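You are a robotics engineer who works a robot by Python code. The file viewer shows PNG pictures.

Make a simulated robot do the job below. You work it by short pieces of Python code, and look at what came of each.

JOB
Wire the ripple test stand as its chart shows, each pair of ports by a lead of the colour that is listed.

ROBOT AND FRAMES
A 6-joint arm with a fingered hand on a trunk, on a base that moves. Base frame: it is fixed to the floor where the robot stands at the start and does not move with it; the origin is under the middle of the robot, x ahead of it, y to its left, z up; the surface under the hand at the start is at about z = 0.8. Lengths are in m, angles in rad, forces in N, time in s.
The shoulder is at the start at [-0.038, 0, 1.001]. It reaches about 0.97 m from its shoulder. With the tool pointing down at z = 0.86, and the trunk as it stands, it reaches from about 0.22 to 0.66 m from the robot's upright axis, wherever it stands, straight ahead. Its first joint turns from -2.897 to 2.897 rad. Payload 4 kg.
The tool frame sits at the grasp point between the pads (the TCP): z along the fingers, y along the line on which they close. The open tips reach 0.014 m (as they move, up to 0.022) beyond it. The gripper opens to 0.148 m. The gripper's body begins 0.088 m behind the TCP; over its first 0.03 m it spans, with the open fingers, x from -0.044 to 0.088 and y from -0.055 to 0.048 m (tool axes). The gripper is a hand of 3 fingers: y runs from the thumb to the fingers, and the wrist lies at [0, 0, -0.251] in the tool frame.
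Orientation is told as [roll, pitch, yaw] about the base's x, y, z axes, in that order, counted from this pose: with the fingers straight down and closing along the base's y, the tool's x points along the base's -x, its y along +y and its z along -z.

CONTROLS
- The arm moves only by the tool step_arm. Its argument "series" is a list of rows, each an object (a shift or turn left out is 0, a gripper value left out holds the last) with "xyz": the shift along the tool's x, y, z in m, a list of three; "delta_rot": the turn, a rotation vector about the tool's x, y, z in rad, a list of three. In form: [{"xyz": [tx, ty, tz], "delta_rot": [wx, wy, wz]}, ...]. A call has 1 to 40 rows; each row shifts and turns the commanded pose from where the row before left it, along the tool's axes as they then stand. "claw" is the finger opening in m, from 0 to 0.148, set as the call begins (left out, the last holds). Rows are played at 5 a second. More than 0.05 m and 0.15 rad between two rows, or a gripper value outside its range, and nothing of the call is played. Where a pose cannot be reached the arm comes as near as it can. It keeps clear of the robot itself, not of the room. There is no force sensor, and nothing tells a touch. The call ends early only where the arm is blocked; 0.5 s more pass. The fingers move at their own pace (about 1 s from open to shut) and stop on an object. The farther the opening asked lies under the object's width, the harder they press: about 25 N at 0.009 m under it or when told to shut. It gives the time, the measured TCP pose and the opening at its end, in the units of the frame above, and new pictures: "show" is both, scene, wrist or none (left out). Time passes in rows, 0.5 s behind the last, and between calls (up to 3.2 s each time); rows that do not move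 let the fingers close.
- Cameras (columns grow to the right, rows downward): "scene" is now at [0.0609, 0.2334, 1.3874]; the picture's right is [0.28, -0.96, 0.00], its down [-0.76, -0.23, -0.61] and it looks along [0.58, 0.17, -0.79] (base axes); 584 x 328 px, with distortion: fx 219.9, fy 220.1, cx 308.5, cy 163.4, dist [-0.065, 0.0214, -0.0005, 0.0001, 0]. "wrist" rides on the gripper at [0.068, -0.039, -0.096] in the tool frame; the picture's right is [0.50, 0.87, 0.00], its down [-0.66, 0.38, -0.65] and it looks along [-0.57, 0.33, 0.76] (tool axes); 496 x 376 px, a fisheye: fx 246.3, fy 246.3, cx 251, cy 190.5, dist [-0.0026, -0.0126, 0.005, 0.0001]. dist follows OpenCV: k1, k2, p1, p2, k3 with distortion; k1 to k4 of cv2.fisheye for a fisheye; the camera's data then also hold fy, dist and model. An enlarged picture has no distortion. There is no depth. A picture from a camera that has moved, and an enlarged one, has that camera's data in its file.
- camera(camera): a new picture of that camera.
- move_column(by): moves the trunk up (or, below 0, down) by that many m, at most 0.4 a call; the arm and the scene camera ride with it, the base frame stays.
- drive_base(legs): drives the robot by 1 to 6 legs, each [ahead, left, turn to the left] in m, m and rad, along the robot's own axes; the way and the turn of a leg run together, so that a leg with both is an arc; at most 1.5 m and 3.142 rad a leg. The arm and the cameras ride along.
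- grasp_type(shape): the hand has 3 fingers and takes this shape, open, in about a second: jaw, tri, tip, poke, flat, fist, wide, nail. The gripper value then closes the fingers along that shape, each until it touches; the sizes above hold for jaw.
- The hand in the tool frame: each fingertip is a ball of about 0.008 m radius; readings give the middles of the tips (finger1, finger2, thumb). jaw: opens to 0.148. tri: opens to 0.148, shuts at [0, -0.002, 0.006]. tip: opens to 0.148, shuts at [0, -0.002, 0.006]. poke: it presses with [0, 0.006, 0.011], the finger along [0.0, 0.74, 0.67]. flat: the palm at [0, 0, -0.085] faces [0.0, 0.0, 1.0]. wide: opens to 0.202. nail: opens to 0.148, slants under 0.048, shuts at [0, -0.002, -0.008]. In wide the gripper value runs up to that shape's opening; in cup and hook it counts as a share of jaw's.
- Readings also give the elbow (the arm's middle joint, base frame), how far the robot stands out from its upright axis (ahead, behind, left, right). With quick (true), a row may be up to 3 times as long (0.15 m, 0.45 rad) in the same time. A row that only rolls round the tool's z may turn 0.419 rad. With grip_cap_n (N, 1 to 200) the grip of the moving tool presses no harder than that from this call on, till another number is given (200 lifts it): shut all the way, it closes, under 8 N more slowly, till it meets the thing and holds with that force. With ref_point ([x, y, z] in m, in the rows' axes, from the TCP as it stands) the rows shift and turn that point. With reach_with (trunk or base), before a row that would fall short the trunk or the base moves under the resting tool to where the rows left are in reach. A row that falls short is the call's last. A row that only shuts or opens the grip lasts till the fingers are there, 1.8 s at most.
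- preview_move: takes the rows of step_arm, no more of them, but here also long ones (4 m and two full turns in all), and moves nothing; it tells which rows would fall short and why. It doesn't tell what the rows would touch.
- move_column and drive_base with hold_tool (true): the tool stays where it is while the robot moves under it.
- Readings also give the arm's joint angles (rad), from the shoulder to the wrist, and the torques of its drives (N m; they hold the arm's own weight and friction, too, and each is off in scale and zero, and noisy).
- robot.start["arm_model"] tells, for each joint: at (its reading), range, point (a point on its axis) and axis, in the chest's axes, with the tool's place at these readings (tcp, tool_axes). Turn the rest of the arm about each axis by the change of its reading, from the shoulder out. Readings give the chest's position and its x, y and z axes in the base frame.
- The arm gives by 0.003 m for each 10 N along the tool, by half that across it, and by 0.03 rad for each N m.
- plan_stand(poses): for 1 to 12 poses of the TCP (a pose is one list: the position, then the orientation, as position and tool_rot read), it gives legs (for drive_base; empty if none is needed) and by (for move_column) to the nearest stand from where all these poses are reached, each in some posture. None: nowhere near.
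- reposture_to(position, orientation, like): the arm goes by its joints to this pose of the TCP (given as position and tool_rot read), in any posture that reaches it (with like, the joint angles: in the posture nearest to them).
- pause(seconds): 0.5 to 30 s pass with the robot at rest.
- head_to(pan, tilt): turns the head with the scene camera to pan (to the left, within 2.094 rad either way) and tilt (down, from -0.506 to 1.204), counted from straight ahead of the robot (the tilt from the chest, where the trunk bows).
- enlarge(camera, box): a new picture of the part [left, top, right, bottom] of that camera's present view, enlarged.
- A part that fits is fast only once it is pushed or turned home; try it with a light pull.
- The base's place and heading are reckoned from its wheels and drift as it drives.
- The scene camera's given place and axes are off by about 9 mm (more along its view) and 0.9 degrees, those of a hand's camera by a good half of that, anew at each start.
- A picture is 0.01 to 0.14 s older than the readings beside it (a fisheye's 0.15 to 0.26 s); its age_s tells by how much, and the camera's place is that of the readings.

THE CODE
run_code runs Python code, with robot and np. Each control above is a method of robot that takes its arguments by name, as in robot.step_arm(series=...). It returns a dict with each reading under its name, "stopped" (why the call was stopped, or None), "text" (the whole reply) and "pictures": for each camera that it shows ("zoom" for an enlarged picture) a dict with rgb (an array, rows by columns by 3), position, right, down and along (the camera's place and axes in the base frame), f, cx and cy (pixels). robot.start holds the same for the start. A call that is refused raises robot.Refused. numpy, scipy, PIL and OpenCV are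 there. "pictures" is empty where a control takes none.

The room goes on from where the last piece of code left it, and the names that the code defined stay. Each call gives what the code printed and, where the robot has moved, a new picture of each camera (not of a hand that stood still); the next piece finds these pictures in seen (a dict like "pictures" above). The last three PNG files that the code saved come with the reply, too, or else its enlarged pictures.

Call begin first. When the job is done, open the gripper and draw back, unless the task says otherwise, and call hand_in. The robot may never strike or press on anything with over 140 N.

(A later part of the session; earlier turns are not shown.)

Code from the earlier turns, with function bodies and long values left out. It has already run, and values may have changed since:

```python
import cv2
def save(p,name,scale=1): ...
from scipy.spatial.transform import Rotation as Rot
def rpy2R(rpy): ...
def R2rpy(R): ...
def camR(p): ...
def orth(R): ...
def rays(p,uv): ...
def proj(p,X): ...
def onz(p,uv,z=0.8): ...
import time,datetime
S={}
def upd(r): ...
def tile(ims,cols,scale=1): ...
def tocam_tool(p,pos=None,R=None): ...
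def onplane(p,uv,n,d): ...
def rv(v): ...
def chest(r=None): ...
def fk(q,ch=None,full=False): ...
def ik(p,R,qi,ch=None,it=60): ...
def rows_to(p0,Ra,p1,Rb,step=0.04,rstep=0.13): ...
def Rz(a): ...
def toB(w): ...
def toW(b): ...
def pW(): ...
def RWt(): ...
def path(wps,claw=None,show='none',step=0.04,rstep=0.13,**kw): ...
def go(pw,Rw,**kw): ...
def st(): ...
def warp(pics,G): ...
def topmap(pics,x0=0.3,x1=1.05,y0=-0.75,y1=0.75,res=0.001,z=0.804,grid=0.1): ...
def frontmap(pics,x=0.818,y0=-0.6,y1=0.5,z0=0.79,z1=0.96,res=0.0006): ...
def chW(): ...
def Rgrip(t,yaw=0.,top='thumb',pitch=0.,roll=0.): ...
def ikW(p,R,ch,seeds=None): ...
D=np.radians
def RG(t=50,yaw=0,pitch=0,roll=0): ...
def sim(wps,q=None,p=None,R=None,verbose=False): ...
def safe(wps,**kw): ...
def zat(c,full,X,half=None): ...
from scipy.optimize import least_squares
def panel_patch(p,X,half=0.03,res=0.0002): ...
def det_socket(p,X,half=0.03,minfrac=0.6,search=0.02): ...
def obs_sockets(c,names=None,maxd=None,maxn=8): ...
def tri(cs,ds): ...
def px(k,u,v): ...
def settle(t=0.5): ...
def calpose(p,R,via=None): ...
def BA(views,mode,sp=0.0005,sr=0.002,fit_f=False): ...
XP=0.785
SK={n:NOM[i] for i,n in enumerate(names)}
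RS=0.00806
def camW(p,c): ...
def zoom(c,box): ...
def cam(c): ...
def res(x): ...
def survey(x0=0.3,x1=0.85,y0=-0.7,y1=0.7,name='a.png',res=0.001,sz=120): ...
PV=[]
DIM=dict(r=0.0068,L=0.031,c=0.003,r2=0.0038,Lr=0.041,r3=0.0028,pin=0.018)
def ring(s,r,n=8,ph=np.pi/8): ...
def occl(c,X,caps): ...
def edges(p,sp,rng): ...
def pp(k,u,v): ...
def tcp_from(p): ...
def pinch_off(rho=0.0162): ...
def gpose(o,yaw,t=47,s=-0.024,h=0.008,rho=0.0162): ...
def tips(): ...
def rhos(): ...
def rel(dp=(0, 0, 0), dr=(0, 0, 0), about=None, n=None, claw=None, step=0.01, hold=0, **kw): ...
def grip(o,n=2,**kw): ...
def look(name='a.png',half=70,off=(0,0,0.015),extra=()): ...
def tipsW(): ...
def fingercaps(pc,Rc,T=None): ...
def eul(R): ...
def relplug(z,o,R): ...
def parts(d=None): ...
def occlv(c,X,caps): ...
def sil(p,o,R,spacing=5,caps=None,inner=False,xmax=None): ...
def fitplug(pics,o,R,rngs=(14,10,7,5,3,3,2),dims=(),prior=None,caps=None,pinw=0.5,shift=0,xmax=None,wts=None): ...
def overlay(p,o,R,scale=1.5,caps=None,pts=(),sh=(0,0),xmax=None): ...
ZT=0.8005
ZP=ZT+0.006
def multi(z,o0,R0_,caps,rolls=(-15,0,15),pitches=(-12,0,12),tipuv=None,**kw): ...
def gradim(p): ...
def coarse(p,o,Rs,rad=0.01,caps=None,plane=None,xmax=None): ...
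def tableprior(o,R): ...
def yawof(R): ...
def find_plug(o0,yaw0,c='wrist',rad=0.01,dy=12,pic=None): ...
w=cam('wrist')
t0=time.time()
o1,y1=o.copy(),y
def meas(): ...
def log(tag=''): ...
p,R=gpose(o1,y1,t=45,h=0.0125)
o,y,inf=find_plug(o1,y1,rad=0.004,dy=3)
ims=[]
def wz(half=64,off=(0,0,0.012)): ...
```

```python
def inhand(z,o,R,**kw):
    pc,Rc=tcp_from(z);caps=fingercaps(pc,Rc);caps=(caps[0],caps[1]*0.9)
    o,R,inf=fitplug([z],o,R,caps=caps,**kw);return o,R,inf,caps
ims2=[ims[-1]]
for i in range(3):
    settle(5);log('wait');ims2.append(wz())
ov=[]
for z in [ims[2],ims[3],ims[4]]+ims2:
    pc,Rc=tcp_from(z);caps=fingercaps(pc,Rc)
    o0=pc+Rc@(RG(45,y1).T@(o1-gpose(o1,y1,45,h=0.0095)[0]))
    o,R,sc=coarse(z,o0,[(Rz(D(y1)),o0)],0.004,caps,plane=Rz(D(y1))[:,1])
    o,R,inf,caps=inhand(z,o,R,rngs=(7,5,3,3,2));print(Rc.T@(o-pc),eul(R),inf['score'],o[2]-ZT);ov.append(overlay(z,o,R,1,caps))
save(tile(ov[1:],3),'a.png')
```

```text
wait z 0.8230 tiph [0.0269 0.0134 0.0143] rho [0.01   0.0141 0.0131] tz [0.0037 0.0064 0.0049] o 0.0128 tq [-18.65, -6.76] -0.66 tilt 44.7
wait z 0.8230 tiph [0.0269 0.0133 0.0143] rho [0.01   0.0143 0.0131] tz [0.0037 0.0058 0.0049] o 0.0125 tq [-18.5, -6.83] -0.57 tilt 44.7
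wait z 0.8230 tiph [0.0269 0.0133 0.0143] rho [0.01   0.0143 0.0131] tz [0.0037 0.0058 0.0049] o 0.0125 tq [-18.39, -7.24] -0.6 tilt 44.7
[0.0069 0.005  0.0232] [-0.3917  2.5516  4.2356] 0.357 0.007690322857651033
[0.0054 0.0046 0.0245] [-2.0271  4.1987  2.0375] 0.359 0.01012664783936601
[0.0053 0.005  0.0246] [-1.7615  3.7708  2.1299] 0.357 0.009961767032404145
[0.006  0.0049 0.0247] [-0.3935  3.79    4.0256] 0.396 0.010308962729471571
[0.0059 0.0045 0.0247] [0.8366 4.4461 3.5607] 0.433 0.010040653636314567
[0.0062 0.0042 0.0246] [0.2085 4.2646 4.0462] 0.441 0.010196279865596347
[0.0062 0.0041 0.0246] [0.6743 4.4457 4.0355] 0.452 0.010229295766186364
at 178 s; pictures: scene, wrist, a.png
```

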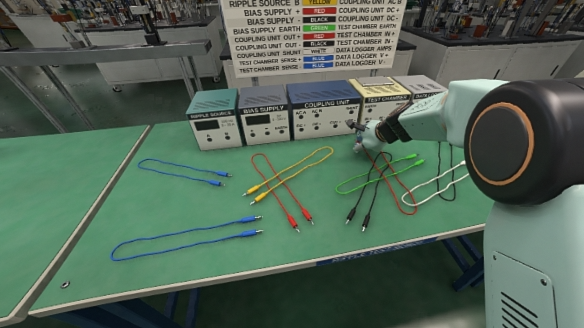

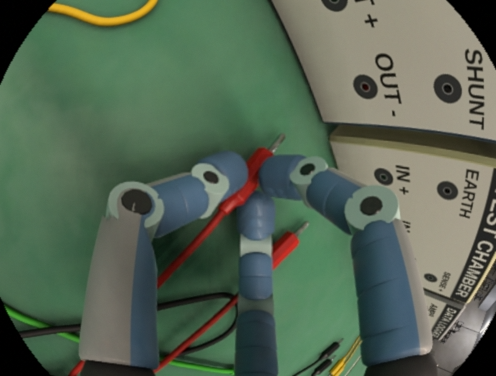

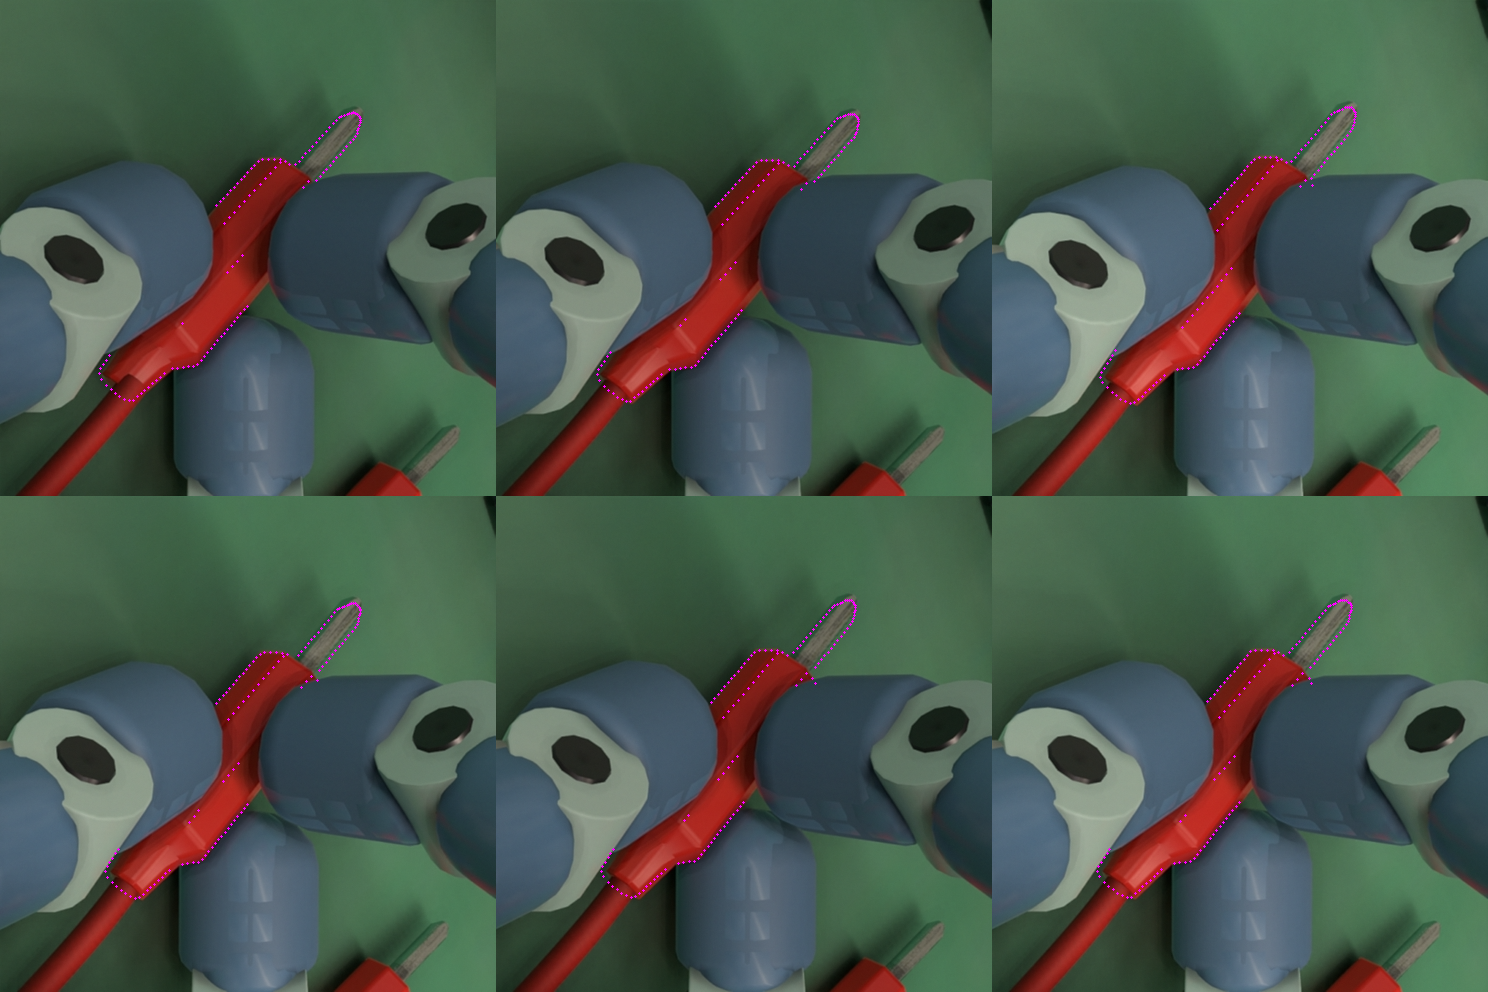

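```python
z=wz(56,(0,0,0.012));pc,Rc=tcp_from(z);caps=fingercaps(pc,Rc);caps=(caps[0],caps[1]*0.9)
ob,Rb=o.copy(),R.copy();res_=[]
for dd in (-0.004,-0.002,0,0.002):
  for pi in (-5,0,5):
    d=ob-z['position'];d/=np.linalg.norm(d)
    R_=Rz(D(y1))@rv([0,D(pi),0]);o_=ob+d*dd
    o_,R_,sc=coarse(z,o_,[(R_,o_)],0.002,caps,plane=d)
    a,b,inf=fitplug([z],o_,R_,caps=caps,rngs=(7,5,3,3,2));res_.append((inf['score'],a,b));print(dd,pi,a,eul(b),inf)
sc,o,R=max(res_,key=lambda x:x[0])
save(np.concatenate([overlay(z,o,R,2,caps),cv2.resize(z['rgb'],None,fx=2,fy=2,interpolation=cv2.INTER_CUBIC)],1),'a.png')
```

```text
-0.004 -5 [ 0.7225 -0.1201  0.8108] [0.3967 3.8378 4.4566] {'body': (43, 0.88), 'tip': (20, 0.3), 'rel': (24, 0.29), 'in': (24, 0.08), 'pin': (26, 0.0), 'score': 0.387}
-0.004 0 [ 0.7223 -0.12    0.8109] [0.3413 4.4148 3.9697] {'body': (46, 0.89), 'tip': (20, 0.4), 'rel': (24, 0.33), 'in': (24, 0.17), 'pin': (26, 0.0), 'score': 0.436}
-0.004 5 [ 0.7223 -0.12    0.8109] [0.4719 4.4512 3.9525] {'body': (46, 0.87), 'tip': (20, 0.4), 'rel': (24, 0.25), 'in': (24, 0.12), 'pin': (26, 0.0), 'score': 0.407}
-0.002 -5 [ 0.7225 -0.1201  0.8108] [0.5262 3.8164 4.4696] {'body': (43, 0.88), 'tip': (20, 0.3), 'rel': (24, 0.25), 'in': (25, 0.12), 'pin': (26, 0.0), 'score': 0.384}
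-0.002 0 [ 0.7223 -0.12    0.8109] [0.5258 4.3514 4.0191] {'body': (46, 0.89), 'tip': (20, 0.3), 'rel': (24, 0.33), 'in': (24, 0.08), 'pin': (26, 0.0), 'score': 0.407}
-0.002 5 [ 0.7223 -0.12    0.8109] [0.3056 4.3984 3.9962] {'body': (46, 0.89), 'tip': (20, 0.4), 'rel': (24, 0.25), 'in': (24, 0.17), 'pin': (26, 0.0), 'score': 0.421}
0 -5 [ 0.7223 -0.12    0.8109] [0.4587 4.2449 4.1147] {'body': (45, 0.93), 'tip': (20, 0.35), 'rel': (23, 0.3), 'in': (24, 0.08), 'pin': (26, 0.0), 'score': 0.42}
0 0 [ 0.7223 -0.12    0.8109] [0.3455 4.3655 4.0077] {'body': (46, 0.89), 'tip': (20, 0.3), 'rel': (24, 0.25), 'in': (24, 0.12), 'pin': (26, 0.0), 'score': 0.4}
0 5 [ 0.7224 -0.12    0.8109] [0.3728 4.2965 4.077 ] {'body': (46, 0.89), 'tip': (20, 0.25), 'rel': (24, 0.29), 'in': (24, 0.12), 'pin': (26, 0.0), 'score': 0.4}
0.002 -5 [ 0.7223 -0.12    0.8109] [0.4354 4.4665 3.9316] {'body': (46, 0.89), 'tip': (20, 0.35), 'rel': (24, 0.25), 'in': (24, 0.08), 'pin': (26, 0.0), 'score': 0.4}
0.002 0 [ 0.7223 -0.12    0.8109] [0.5631 4.4177 4.0112] {'body': (46, 0.85), 'tip': (20, 0.4), 'rel': (24, 0.25), 'in': (24, 0.17), 'pin': (26, 0.0), 'score': 0.407}
0.002 5 [ 0.7209 -0.1196  0.8116] [ 5.5182 10.7655 -0.4377] {'body': (43, 0.79), 'tip': (18, 0.33), 'rel': (21, 0.29), 'in': (25, 0.04), 'pin': (20, 0.05), 'score': 0.378}
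at 178 s; pictures: a.png
```

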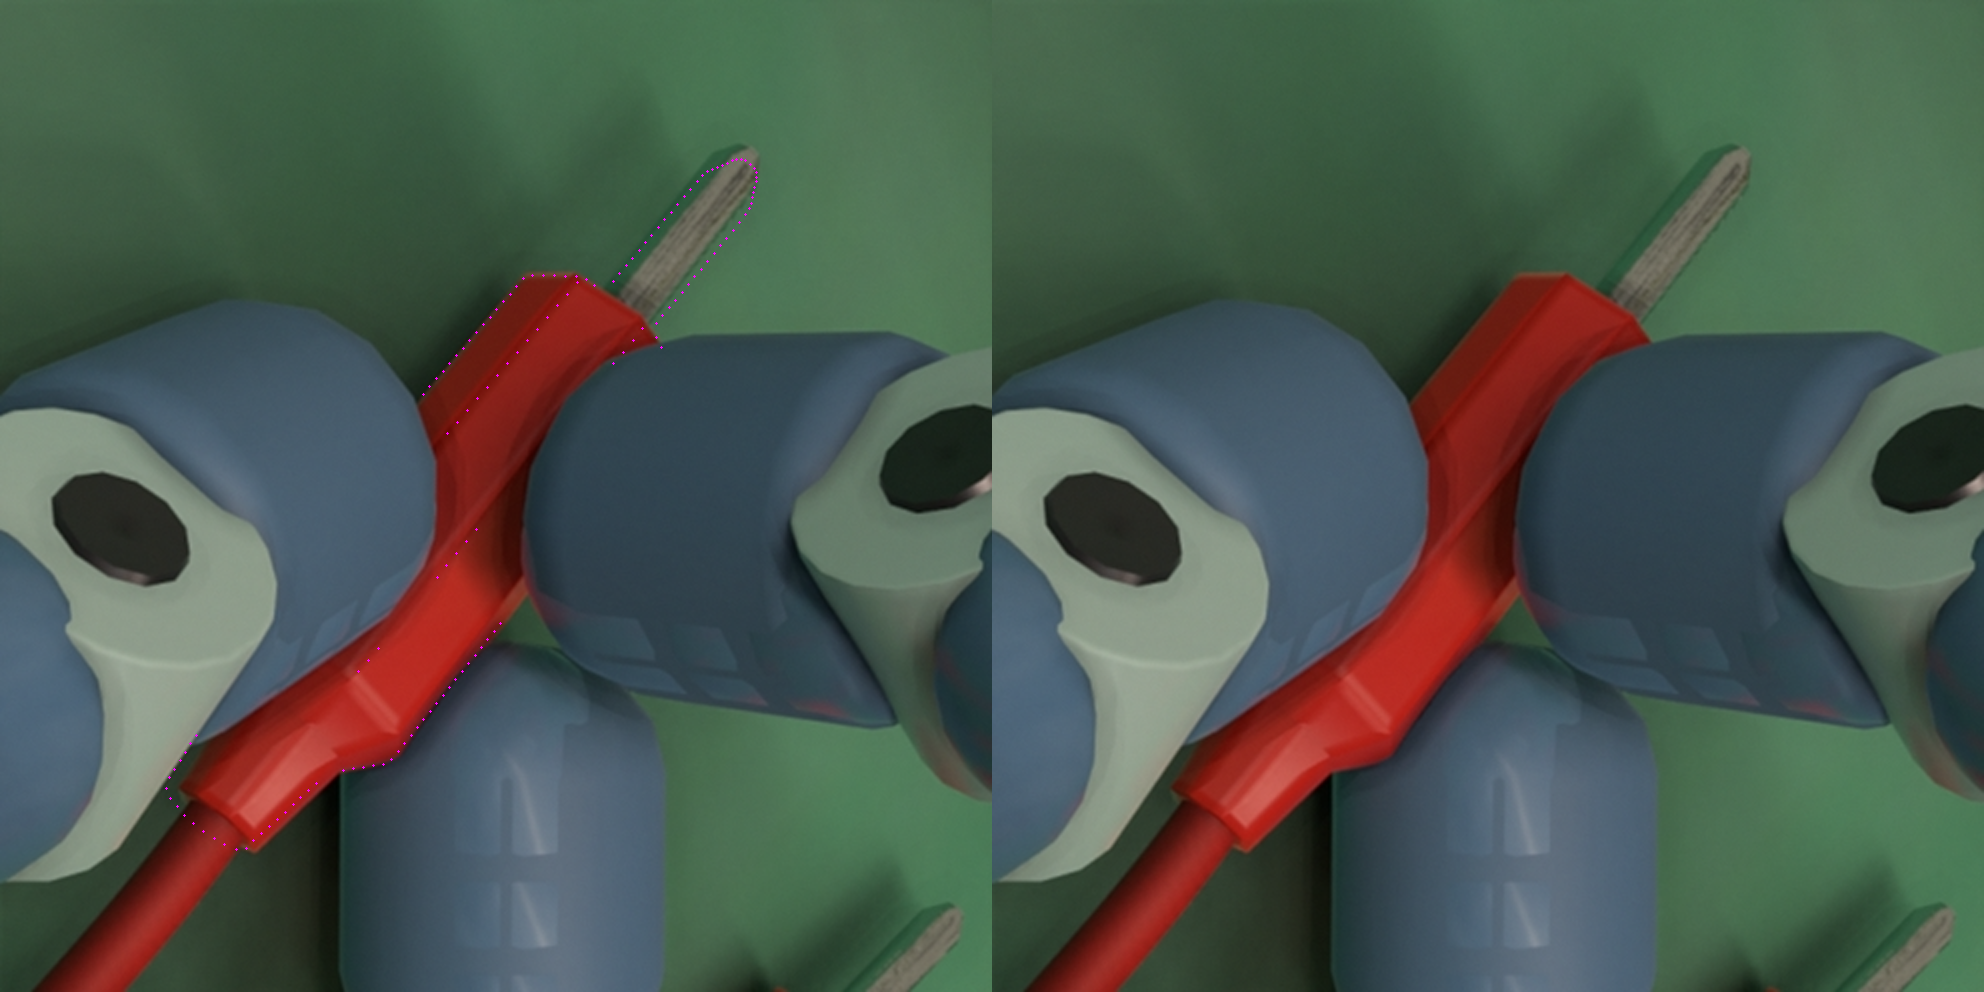

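```python
def gradim2(p,s):
    k='G%s'%s
    if k not in p:
        g=cv2.GaussianBlur(cv2.cvtColor(p['rgb'],cv2.COLOR_RGB2LAB).astype(np.float32)*np.array([0.7,1.3,1.3],np.float32),(0,0),s)
        p[k]=(cv2.Sobel(g,-1,1,0)/8*s,cv2.Sobel(g,-1,0,1)/8*s)
    return p[k]
def globalfit(p,o,R,caps=None,rng=(0.003,0.005,8,12,6),pen=None,xmax=None,s=1.2,seed=0,NP=150,gens=60):
    rs=np.random.default_rng(seed)
    ppm=p['f']/np.linalg.norm(o-p['position'])
    sp=sil(p,o,R,max(3,ppm*0.0007),caps,inner=True,xmax=xmax);PT=parts()
    X=np.array([PT[k][a]*(1-t)+PT[k][b]*t for k,a,b,t,u,n,kd in sp]);N=np.array([x[5] for x in sp],np.float32)
    wt=np.array([dict(body=1,rel=1,pin=0.8,tip=0.6).get(x[6],0.5) for x in sp])
    c=o-0.01*R[:,0];v=c-p['position'];v/=np.linalg.norm(v);b=np.cross(v,R[:,0]);b/=np.linalg.norm(b);u=np.cross(b,v)
    X0=X@R.T+o-c;gx,gy=gradim2(p,s);Rcam=orth(camR(p))
    sc=np.array([rng[0],rng[0],rng[1],D(rng[2]),D(rng[3]),D(rng[4])])
    def poses(P):
        P=P*sc;Rm=(Rot.from_rotvec(P[:,3:4]*v)*Rot.from_rotvec(P[:,4:5]*b)*Rot.from_rotvec(P[:,5:6]*R[:,0])).as_matrix()
        return c+P[:,0:1]*u+P[:,1:2]*b+P[:,2:3]*v,Rm
    def score(P):
        cc,Rm=poses(P);Y=(np.einsum('pij,nj->pni',Rm,X0)+cc[:,None]-p['position'])@Rcam
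        U=(Y[...,0]/Y[...,2]*p['f']+p['cx']).astype(np.float32);Vv=(Y[...,1]/Y[...,2]*p['f']+p['cy']).astype(np.float32)
        ax=cv2.remap(gx,U,Vv,cv2.INTER_LINEAR);ay=cv2.remap(gy,U,Vv,cv2.INTER_LINEAR)
        a=np.linalg.norm(ax*N[:,0,None]+ay*N[:,1,None],axis=2);bb=np.linalg.norm(ax*N[:,1,None]-ay*N[:,0,None],axis=2)
        out=(np.log1p(np.maximum(a-bb,0)/2)*wt).sum(1)/wt.sum()
        if pen: out=out-pen(cc+Rm@(o-c),Rm@R)
        return out
    P=rs.uniform(-1,1,(NP*8,6));P[0]=0;F=score(P);k=np.argsort(-F)[:NP];P,F=P[k],F[k]
    for g in range(gens):
        top=P[np.argsort(-F)[rs.integers(0,max(2,NP//(4 if g<gens/2 else 12)),NP)]]
        T=P+rs.uniform(0.3,0.9,(NP,1))*(top-P)+rs.uniform(0.3,0.8,(NP,1))*(P[rs.permutation(NP)]-P[rs.permutation(NP)])
        T=np.clip(T,-1,1);FT=score(T);m=FT>F;P[m]=T[m];F[m]=FT[m]
    k=F.argmax();cc,Rm=poses(P[k:k+1])
    return cc[0]+Rm[0]@(o-c),Rm[0]@R,F[k]
t0=time.time()
for seed in range(4):
    a,b,sc=globalfit(z,o,R,caps,seed=seed);print(a,eul(b),round(sc,3))
    a,b,inf=fitplug([z],a,b,caps=caps,rngs=(2,2));print('  ',a,eul(b),inf)
print(time.time()-t0,relplug(z,a,b))
save(overlay(z,a,b,2,caps),'a.png')
```

```text
[ 0.7248 -0.1215  0.8078] [-6.0853  1.0143  8.1156] 1.479
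   [ 0.7249 -0.1219  0.8074] [-2.5802  2.187   5.4003] {'body': (29, 0.86), 'tip': (20, 0.35), 'rel': (22, 0.55), 'in': (33, 0.12), 'pin': (28, 0.29), 'score': 0.424}
[ 0.7247 -0.1215  0.8079] [-1.4241  0.9436  8.1753] 1.471
   [ 0.7247 -0.1218  0.8076] [-4.7991  2.885   4.8966] {'body': (30, 0.83), 'tip': (20, 0.35), 'rel': (22, 0.59), 'in': (35, 0.26), 'pin': (28, 0.21), 'score': 0.444}
[ 0.7248 -0.1215  0.8078] [-6.0223  1.0276  8.1135] 1.479
   [ 0.7249 -0.1219  0.8074] [-2.5741  2.0748  5.4553] {'body': (29, 0.83), 'tip': (20, 0.35), 'rel': (22, 0.55), 'in': (34, 0.18), 'pin': (28, 0.29), 'score': 0.429}
[ 0.7248 -0.1215  0.8078] [-6.0916  1.0146  8.1263] 1.479
   [ 0.7249 -0.1219  0.8075] [-2.9537  2.2336  5.3459] {'body': (29, 0.86), 'tip': (20, 0.35), 'rel': (22, 0.59), 'in': (33, 0.15), 'pin': (28, 0.21), 'score': 0.424}
4.394183874130249 [[-0.0159  0.0011  0.0194]
 [-0.026  -0.0103  0.0048]
 [-0.0265  0.0133  0.007 ]]
at 178 s; pictures: a.png
```

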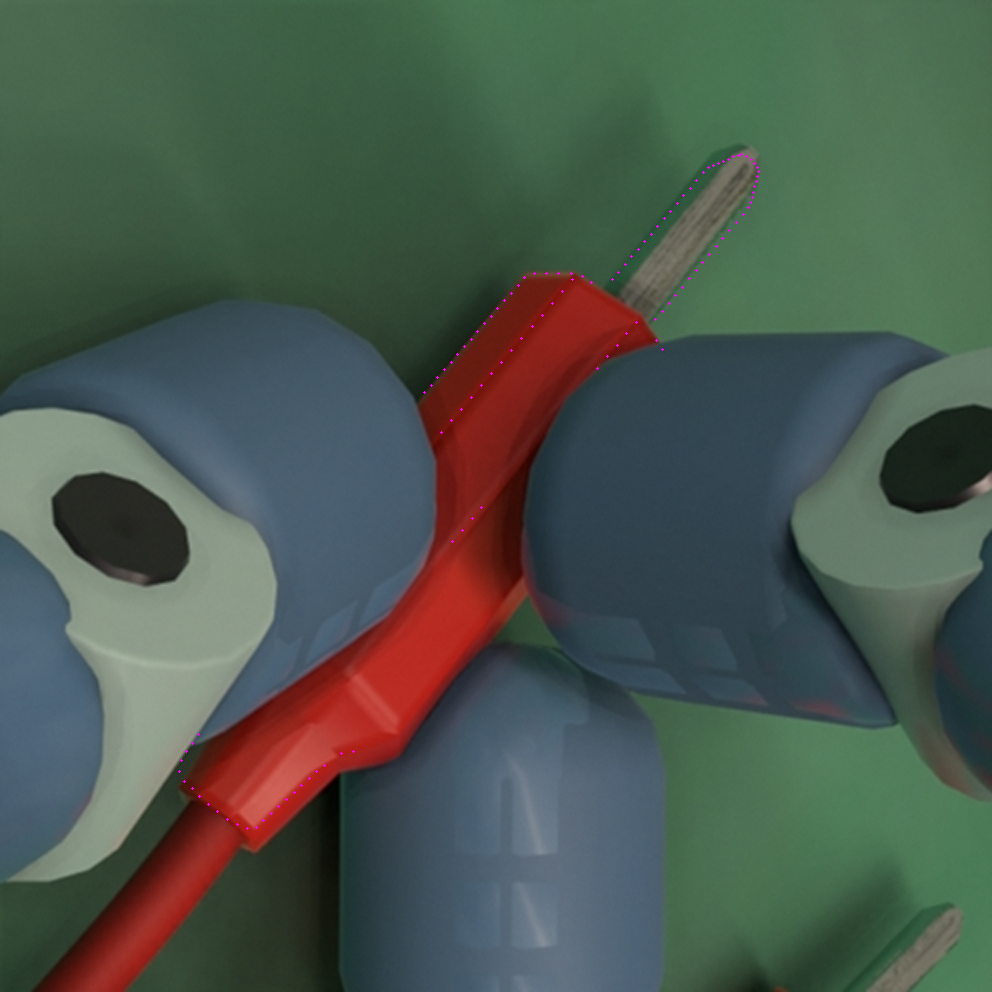

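```python
def capsIH(z):
    pc,Rc=tcp_from(z);T=tips();c=fingercaps(pc,Rc,T[[0,2]]);return c[0],c[1]*0.92
caps=capsIH(z);res_=[]
for ro in (-18,-9,0,9,18):
    a,b,sc=globalfit(z,o,Rz(D(y1))@rv([D(ro),0,0]),caps,rng=(0.003,0.006,8,15,6));
    a,b,sc=globalfit(z,a,b,caps,rng=(0.001,0.003,3,6,5),NP=60,gens=40);print(ro,a,eul(b),round(sc,3));res_.append((sc,a,b))
sc,a,b=max(res_,key=lambda x:x[0])
a,b,inf=fitplug([z],a,b,caps=caps,rngs=(2,2));print('  ',a,eul(b),inf,relplug(z,a,b))
save(overlay(z,a,b,2,caps),'a.png')
```

```text
-18 [ 0.7248 -0.1216  0.8079] [-7.9268  0.4564  8.384 ] 1.347
-9 [ 0.724  -0.121   0.8088] [1.0374 1.3906 7.7984] 1.439
0 [ 0.7246 -0.1214  0.8081] [-1.091   1.0667  8.0636] 1.444
9 [ 0.7246 -0.1214  0.808 ] [-0.9386  1.0887  8.0518] 1.426
18 [ 0.7255 -0.1227  0.8059] [27.9275 -3.5305 11.4575] 1.283
   [ 0.7244 -0.1216  0.8081] [-8.1655  3.4023  4.7989] {'body': (44, 0.84), 'tip': (20, 0.35), 'rel': (21, 0.29), 'in': (21, 0.71), 'pin': (27, 0.04), 'score': 0.496} [[-0.0159 -0.001   0.0183]
 [-0.0255 -0.0112  0.0026]
 [-0.0263  0.0122  0.0069]]
at 178 s; pictures: a.png
```

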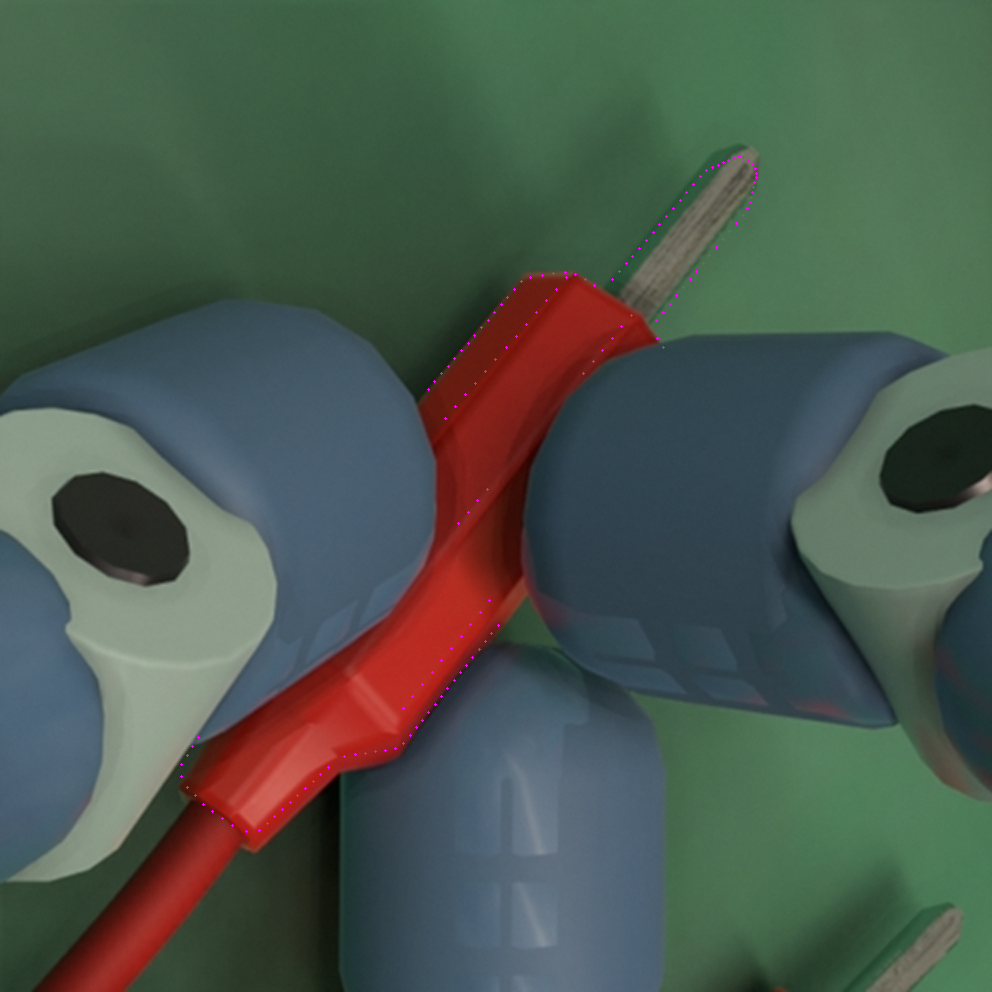

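```python
def rect(p,o,R,s0=-0.045,s1=0.022,hw=0.009,res=0.00004):
    a=R[:,0];v=o-p['position'];b=np.cross(v,a);b/=np.linalg.norm(b)
    ss=np.arange(s0,s1,res);tt=np.arange(-hw,hw,res)
    im=warp([p],o+ss[None,:,None]*a+tt[:,None,None]*b)
    for s in (-0.04,-0.03,0,0.018):
        for t in (-0.006,-0.002,0,0.002,0.006): cv2.drawMarker(im,(int((s-s0)/res),int((t+hw)/res)),(255,255,0),0,7,1)
    return im
ims=[]
for p in PV[1:]:
    a_,b_,i_=fitplug([p],[0.7186,-0.1475,0.8063],Rz(D(-4.85)),prior=tableprior,wts=dict(pin=0,tip=0));ims.append(rect(p,a_,b_))
sc,a,b=max(res_,key=lambda x:x[0]);ims.append(rect(z,a,b))
save(np.concatenate(ims,0),'a.png')
```

```text
at 178 s; pictures: a.png
```

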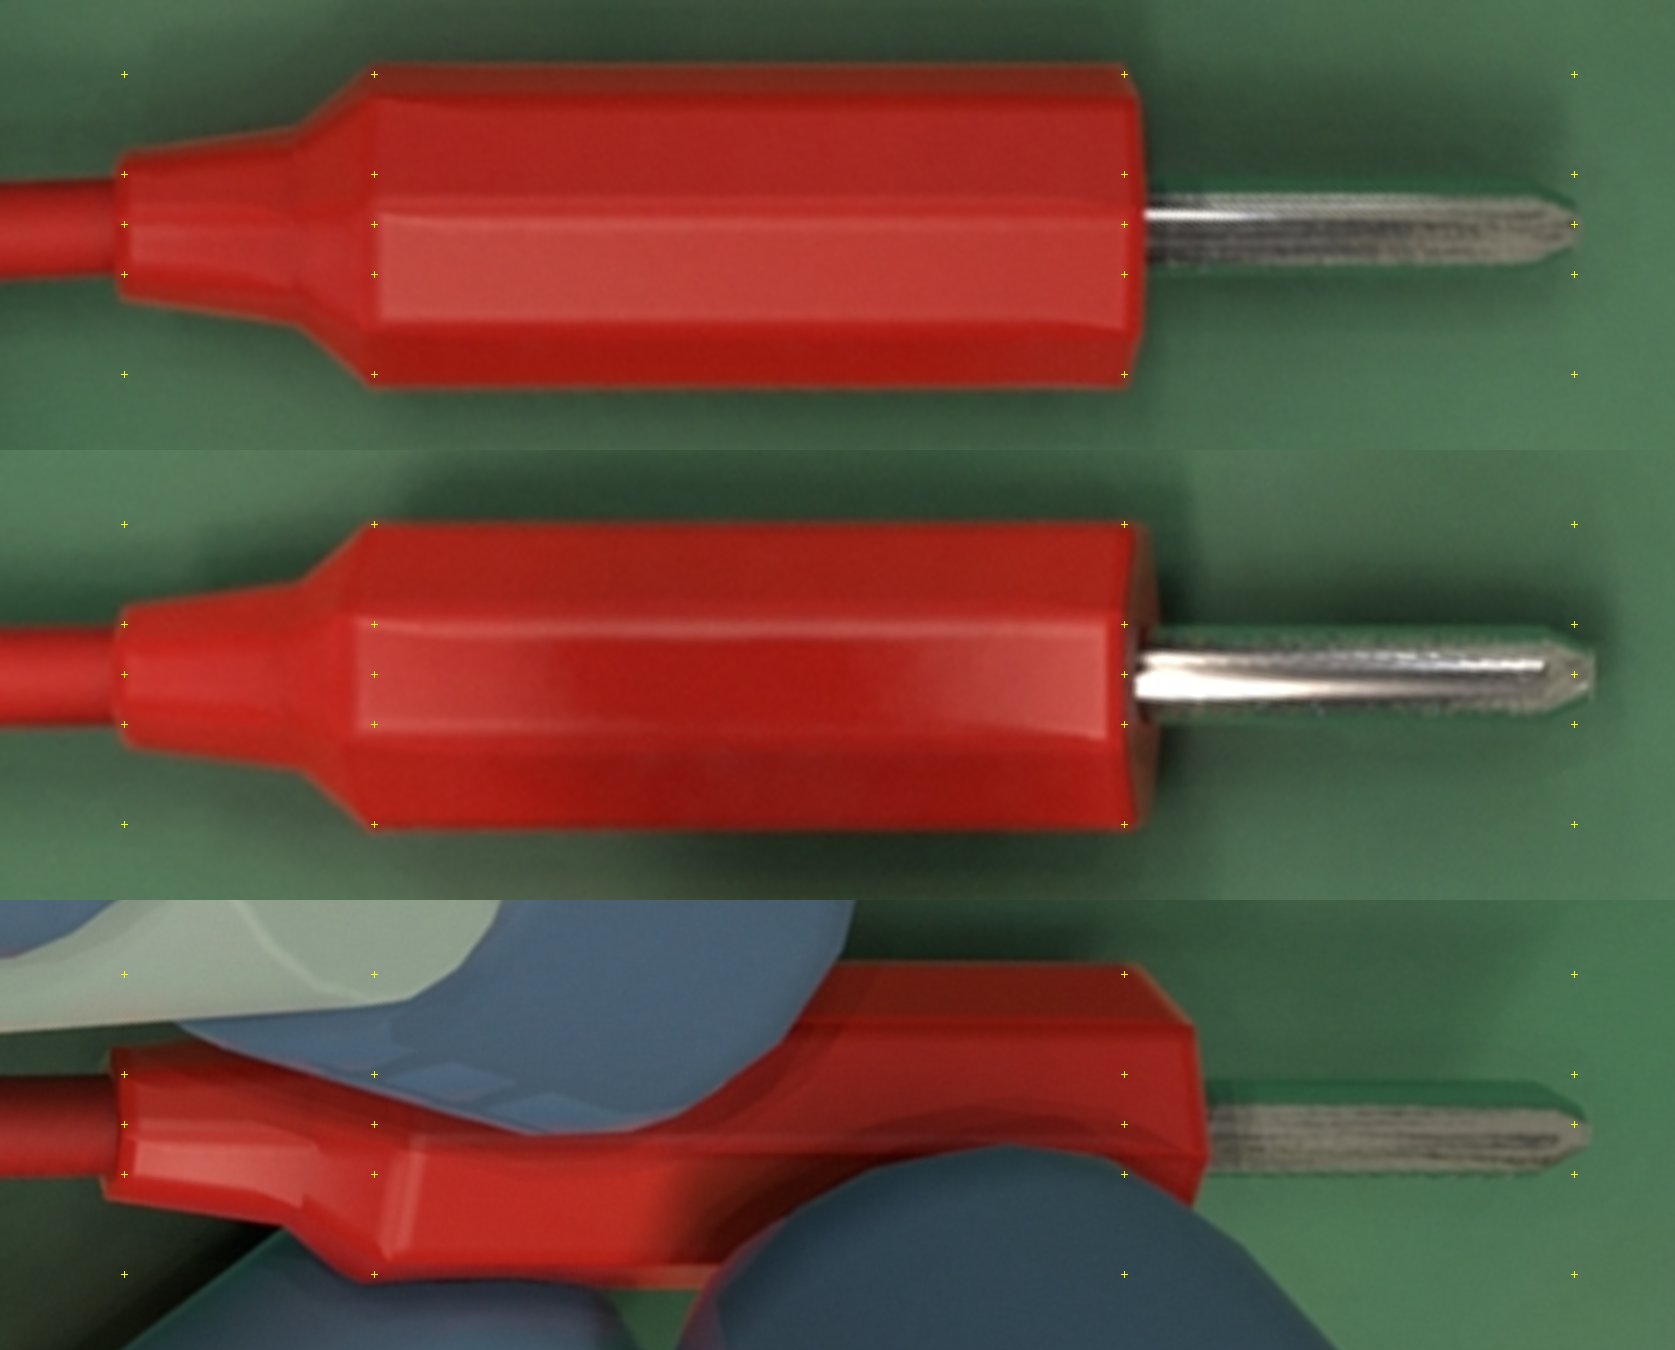

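```python
DIM.update(rp=0.0019,tc=0.0022,tr=0.0009,pin=0.0182)
def gfit(z,o,R,caps=None,rng=(0.003,0.005,8,12,8),**kw):
    a,b,sc=globalfit(z,o,R,caps,rng=rng,**kw)
    return globalfit(z,a,b,caps,rng=(0.0006,0.002,2,4,5),NP=60,gens=40,s=1.0,**kw)
ot=tcp_from(z)[1].T@(a-tcp_from(z)[0])
for k,zz in enumerate(ims_ if False else [ims2[0],ims2[1],ims2[3],z]):
    pc,Rc=tcp_from(zz);a_,b_,sc=gfit(zz,pc+Rc@ot,Rz(D(y1+1)),capsIH(zz));print(k,a_,eul(b_),round(sc,2),Rc.T@(a_-pc),pc[2])
# second view from the scene camera
s=cam('scene');zs=zat('scene',s,a);z=wz(56)
save(np.concatenate([overlay(zs,a,b,2.5)[200:650,450:1050],cv2.resize(zs['rgb'],None,fx=2.5,fy=2.5,interpolation=cv2.INTER_CUBIC)[200:650,450:1050]],1),'a.png',1.5)
```

```text
0 [ 0.7248 -0.1221  0.8082] [-0.0178  0.3643  7.9811] 1.43 [0.0049 0.006  0.0279] 0.8229395273770779
1 [ 0.7249 -0.1221  0.8073] [-3.7537  0.2195  8.1971] 1.42 [0.0044 0.0058 0.0286] 0.8229395273770779
2 [ 0.7248 -0.1216  0.8076] [-4.1655  1.1651  8.0485] 1.43 [0.0049 0.0054 0.0284] 0.8229384260814339
3 [ 0.7237 -0.1208  0.809 ] [1.8176 1.8262 7.5403] 1.37 [0.0055 0.0048 0.0267] 0.8229384260814339
at 178 s; pictures: a.png
```

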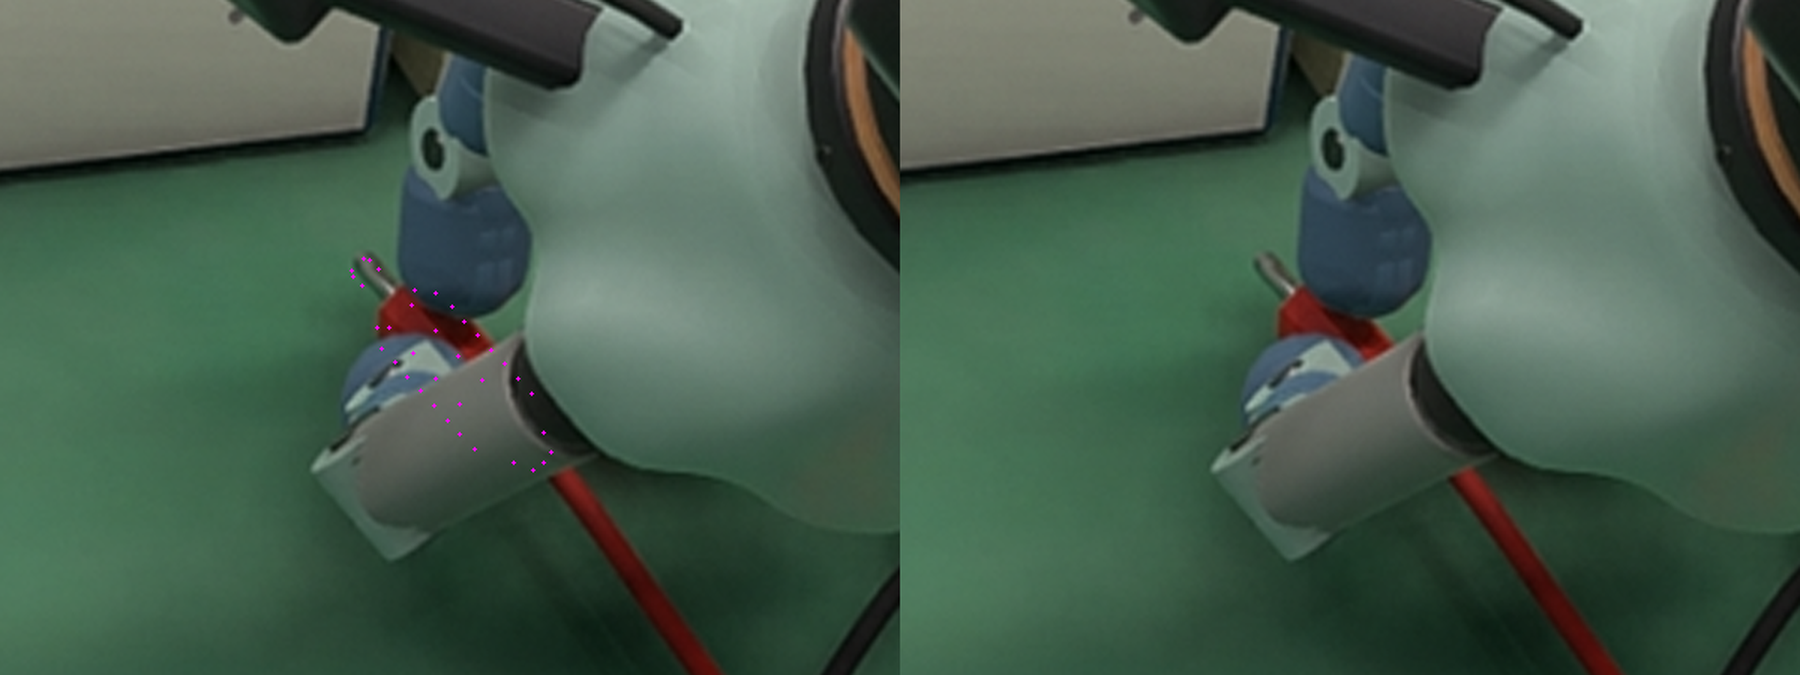

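```python
ims=[wz(56)]
rel([0,0,0.010],step=0.003);log('lift');ims.append(wz(56))
for i in range(2):
    settle(6);log('wait');ims.append(wz(56))
for k,zz in enumerate(ims):
    pc,Rc=tcp_from(zz);a_,b_,sc=gfit(zz,pc+Rc@ot,Rz(D(y1+1)),capsIH(zz));print(k,a_,eul(b_),round(sc,2),Rc.T@(a_-pc),pc[2])
save(tile(ims,4),'a.png')
```

```text
lift z 0.8324 tiph [0.0363 0.0227 0.0237] rho [0.01   0.0143 0.0131] tz [0.0037 0.0058 0.0049] o 0.0125 tq [-18.98, -7.48] -0.54 tilt 44.8
wait z 0.8326 tiph [0.0365 0.0229 0.0239] rho [0.01   0.0143 0.0131] tz [0.0037 0.0058 0.0049] o 0.0125 tq [-18.1, -6.94] -0.64 tilt 44.8
wait z 0.8326 tiph [0.0365 0.0229 0.0239] rho [0.01   0.0143 0.0131] tz [0.0037 0.0058 0.0049] o 0.0125 tq [-18.22, -7.12] -0.68 tilt 44.8
0 [ 0.7237 -0.1208  0.8091] [2.114  1.8865 7.4984] 1.35 [0.0056 0.0047 0.0266] 0.8229384260814339
1 [ 0.7236 -0.1199  0.8192] [-4.5204  0.0396  7.778 ] 1.47 [0.0059 0.0051 0.0266] 0.8327528182748877
2 [ 0.7236 -0.1199  0.8196] [ 0.0764 -0.1108  7.7513] 1.46 [0.0059 0.0051 0.0265] 0.8329598811360023
3 [ 0.7236 -0.1199  0.8196] [ 0.2733 -0.1759  7.8203] 1.47 [0.0059 0.0051 0.0264] 0.8329589142236635
at 191 s; pictures: scene, wrist, a.png
```

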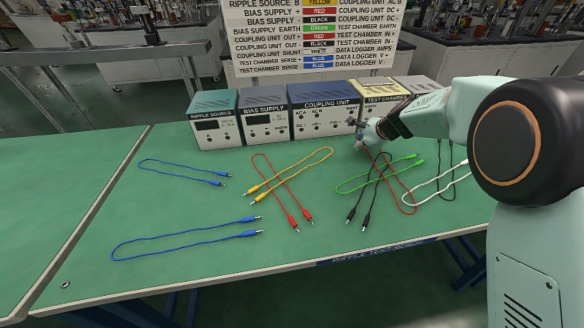

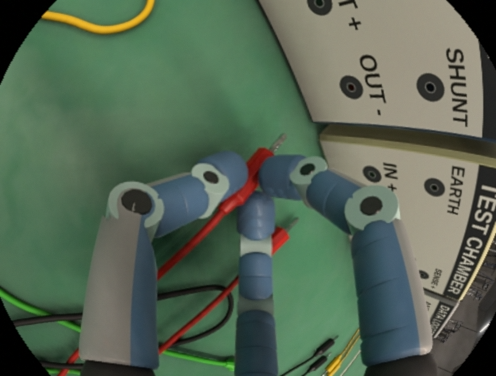

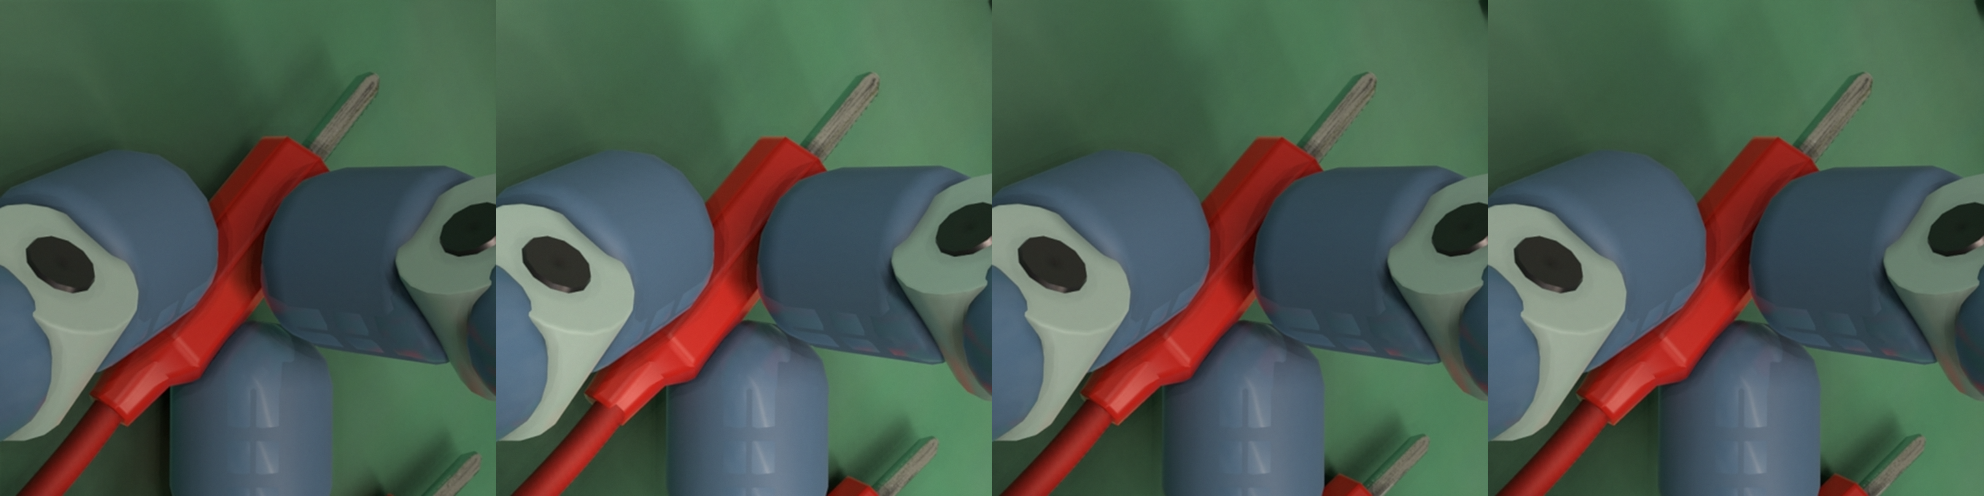

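```python
H={}
def setheld(z,o,R):
    pc,Rc=tcp_from(z);H['o']=Rc.T@(o-pc);H['R']=Rc.T@R
setheld(zz,a_,b_)
def alignrot(a,b=np.array([1.,0,0])):
    c=np.cross(a,b);s=np.linalg.norm(c);return c/max(s,1e-12)*np.arctan2(s,a@b)
def pose_for(tip,Rnom=None):
    R=RWt() if Rnom is None else Rnom
    R=rv(alignrot(R@H['R'][:,0]))@R
    return np.array(tip)-R@(H['o']+DIM['pin']*H['R'][:,0]),R
def refcam(z,obs):
    # refine camera pose from socket sightings
    R=orth(camR(z));c=z['position']
    def res(x):
        out=list(x[:3]/0.0008)+list(x[3:]/0.0015)
        for n,v in obs.items():
            y=(rv(x[3:])@R).T@(SK[n]-c-x[:3]);d=np.linalg.norm(y)
            out+=list((y/d-v['d'])/0.0005);out.append((v['rad']/v['dist']*d-RS)/0.00006)
        return np.array(out)
    x=least_squares(res,np.zeros(6),x_scale=0.001,loss='soft_l1').x
    return x
def applycam(z,x):
    q=dict(z);q['position']=z['position']+x[:3];q['right'],q['down'],q['along']=(rv(x[3:])@orth(camR(z))).T;return q
def measure(name,others=3,rng=(0.002,0.003,5,8,8),xmax=None,half=60,verbose=True):
    w=cam('wrist');pc,Rc=tcp_from(w)
    o=pc+Rc@H['o'];R=Rc@H['R']
    z=zat('wrist',w,o-0.004*R[:,0],half);obs={}
    zs=z
    u=proj(z,SK[name])[0]
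    if not(45<u[0]<450 and 45<u[1]<450): zs=zat('wrist',w,SK[name],45)
    v=det_socket(zs,SK[name],half=0.02,minfrac=0.4,search=0.005)
    if v: obs[name]=v
    k=0
    for n in sorted(SK,key=lambda n:np.linalg.norm(SK[n]-SK[name]))[1:7]:
        if k>=others or n in DONE: continue
        uv=proj(w,SK[n])[0]
        if not(20<uv[0]<476 and 20<uv[1]<356) or occlv(w['position'],SK[n][None],fingercaps(pc,Rc))[0]: continue
        v=det_socket(zat('wrist',w,SK[n],45),SK[n],half=0.02,search=0.005);k+=1
        if v: obs[n]=v
    x=refcam(z,obs) if obs else np.zeros(6);z=applycam(z,x)
    pc,Rc=tcp_from(z);caps=capsIH(z)
    o,R,sc=gfit(z,pc+Rc@H['o'],Rc@H['R'],caps,rng=rng,xmax=xmax);setheld(z,o,R)
    tip=o+DIM['pin']*R[:,0];e=tip-SK[name]
    if verbose: print('tip-sock mm',np.round(e*1000,2),'pitch,yaw',np.round(eul(R)[1:],1),'sc %.2f'%sc,'obs',list(obs),'dc',np.round(x[:3]*1000,1),'o',S['o'],'H',np.round(H['o']*1000,1))
    S['ov']=overlay(z,o,R,1.6,caps,pts=[SK[name],[XP,tip[1],tip[2]]],xmax=xmax);S['z']=z;S['tip']=tip;S['Rp']=R;S['op']=o
    return e,R
DONE=set()
p,R=pose_for(SK['OP']-[0.035,0,0]);p2,R2=pose_for(SK['OP']-[0.010,0,0])
safe([(pW()+[0,0,0.02],RWt()),(p,R),(p2,R2)],step=0.008,rstep=0.04);settle(1);st()
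e,R=measure('OP');save(S['ov'],'a.png')
```

```text
W [ 0.7335 -0.0536  0.8616] q [0.082 0.372 0.    1.415 0.099 0.33  0.949] o 0.0 err [0.0024 0.0036]
tip-sock mm [-7.95  2.99  2.47] pitch,yaw [-5.   7.8] sc 0.38 obs ['OP', 'DCM'] dc [ 1.6 -0.2  0.1] o 0.0 H [ 7.1  4.8 28.9]
at 196 s; pictures: scene, wrist, a.png
```

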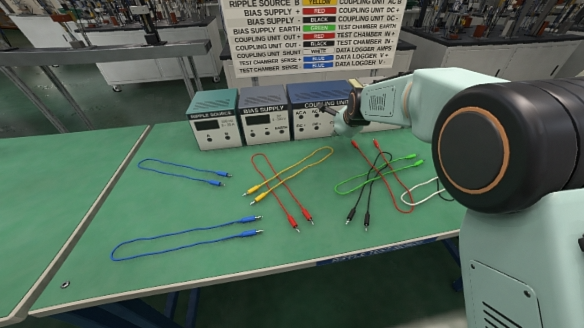

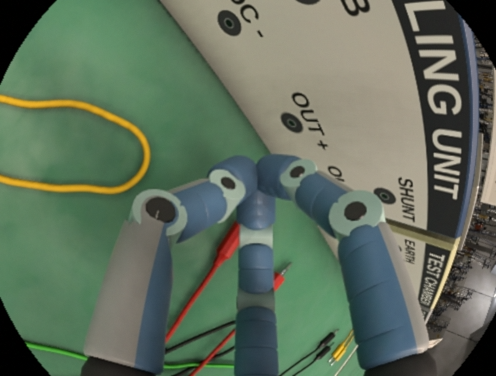

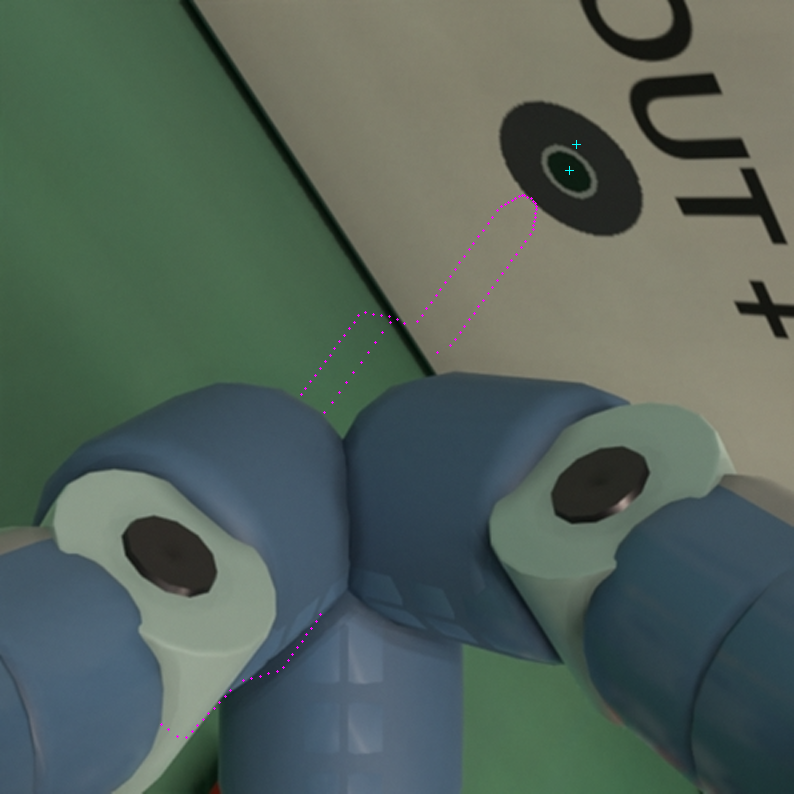

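```python
safe([([0.66,-0.08,0.89],RG(45,0))],claw=0.03,grip_cap_n=200)
ims=[];TT=[]
upd(robot.grasp_type(shape='nail'))
for o_ in (0.045,0.03,0.016):
    grip(o_,3);settle();w=cam('wrist');ims.append(w);TT.append(tips());print(tips())
s=cam('scene');zs=zat('scene',s,pW())
save(tile(ims,3),'a.png',1.3)
save(topmap([w],0.55,0.8,-0.3,0.0,0.0005,ZP,0.05),'b.png')
```

```text
[[ 0.0265  0.0153 -0.0092]
 [-0.0259  0.0151 -0.0078]
 [ 0.0001 -0.0302 -0.0077]]
[[ 0.0191  0.0105 -0.0082]
 [-0.0203  0.0109 -0.0081]
 [ 0.0001 -0.0233 -0.0087]]
[[ 0.0131  0.0082 -0.0078]
 [-0.0134  0.0081 -0.0082]
 [-0.0001 -0.016  -0.0093]]
at 205 s; pictures: scene, wrist, a.png, b.png
```

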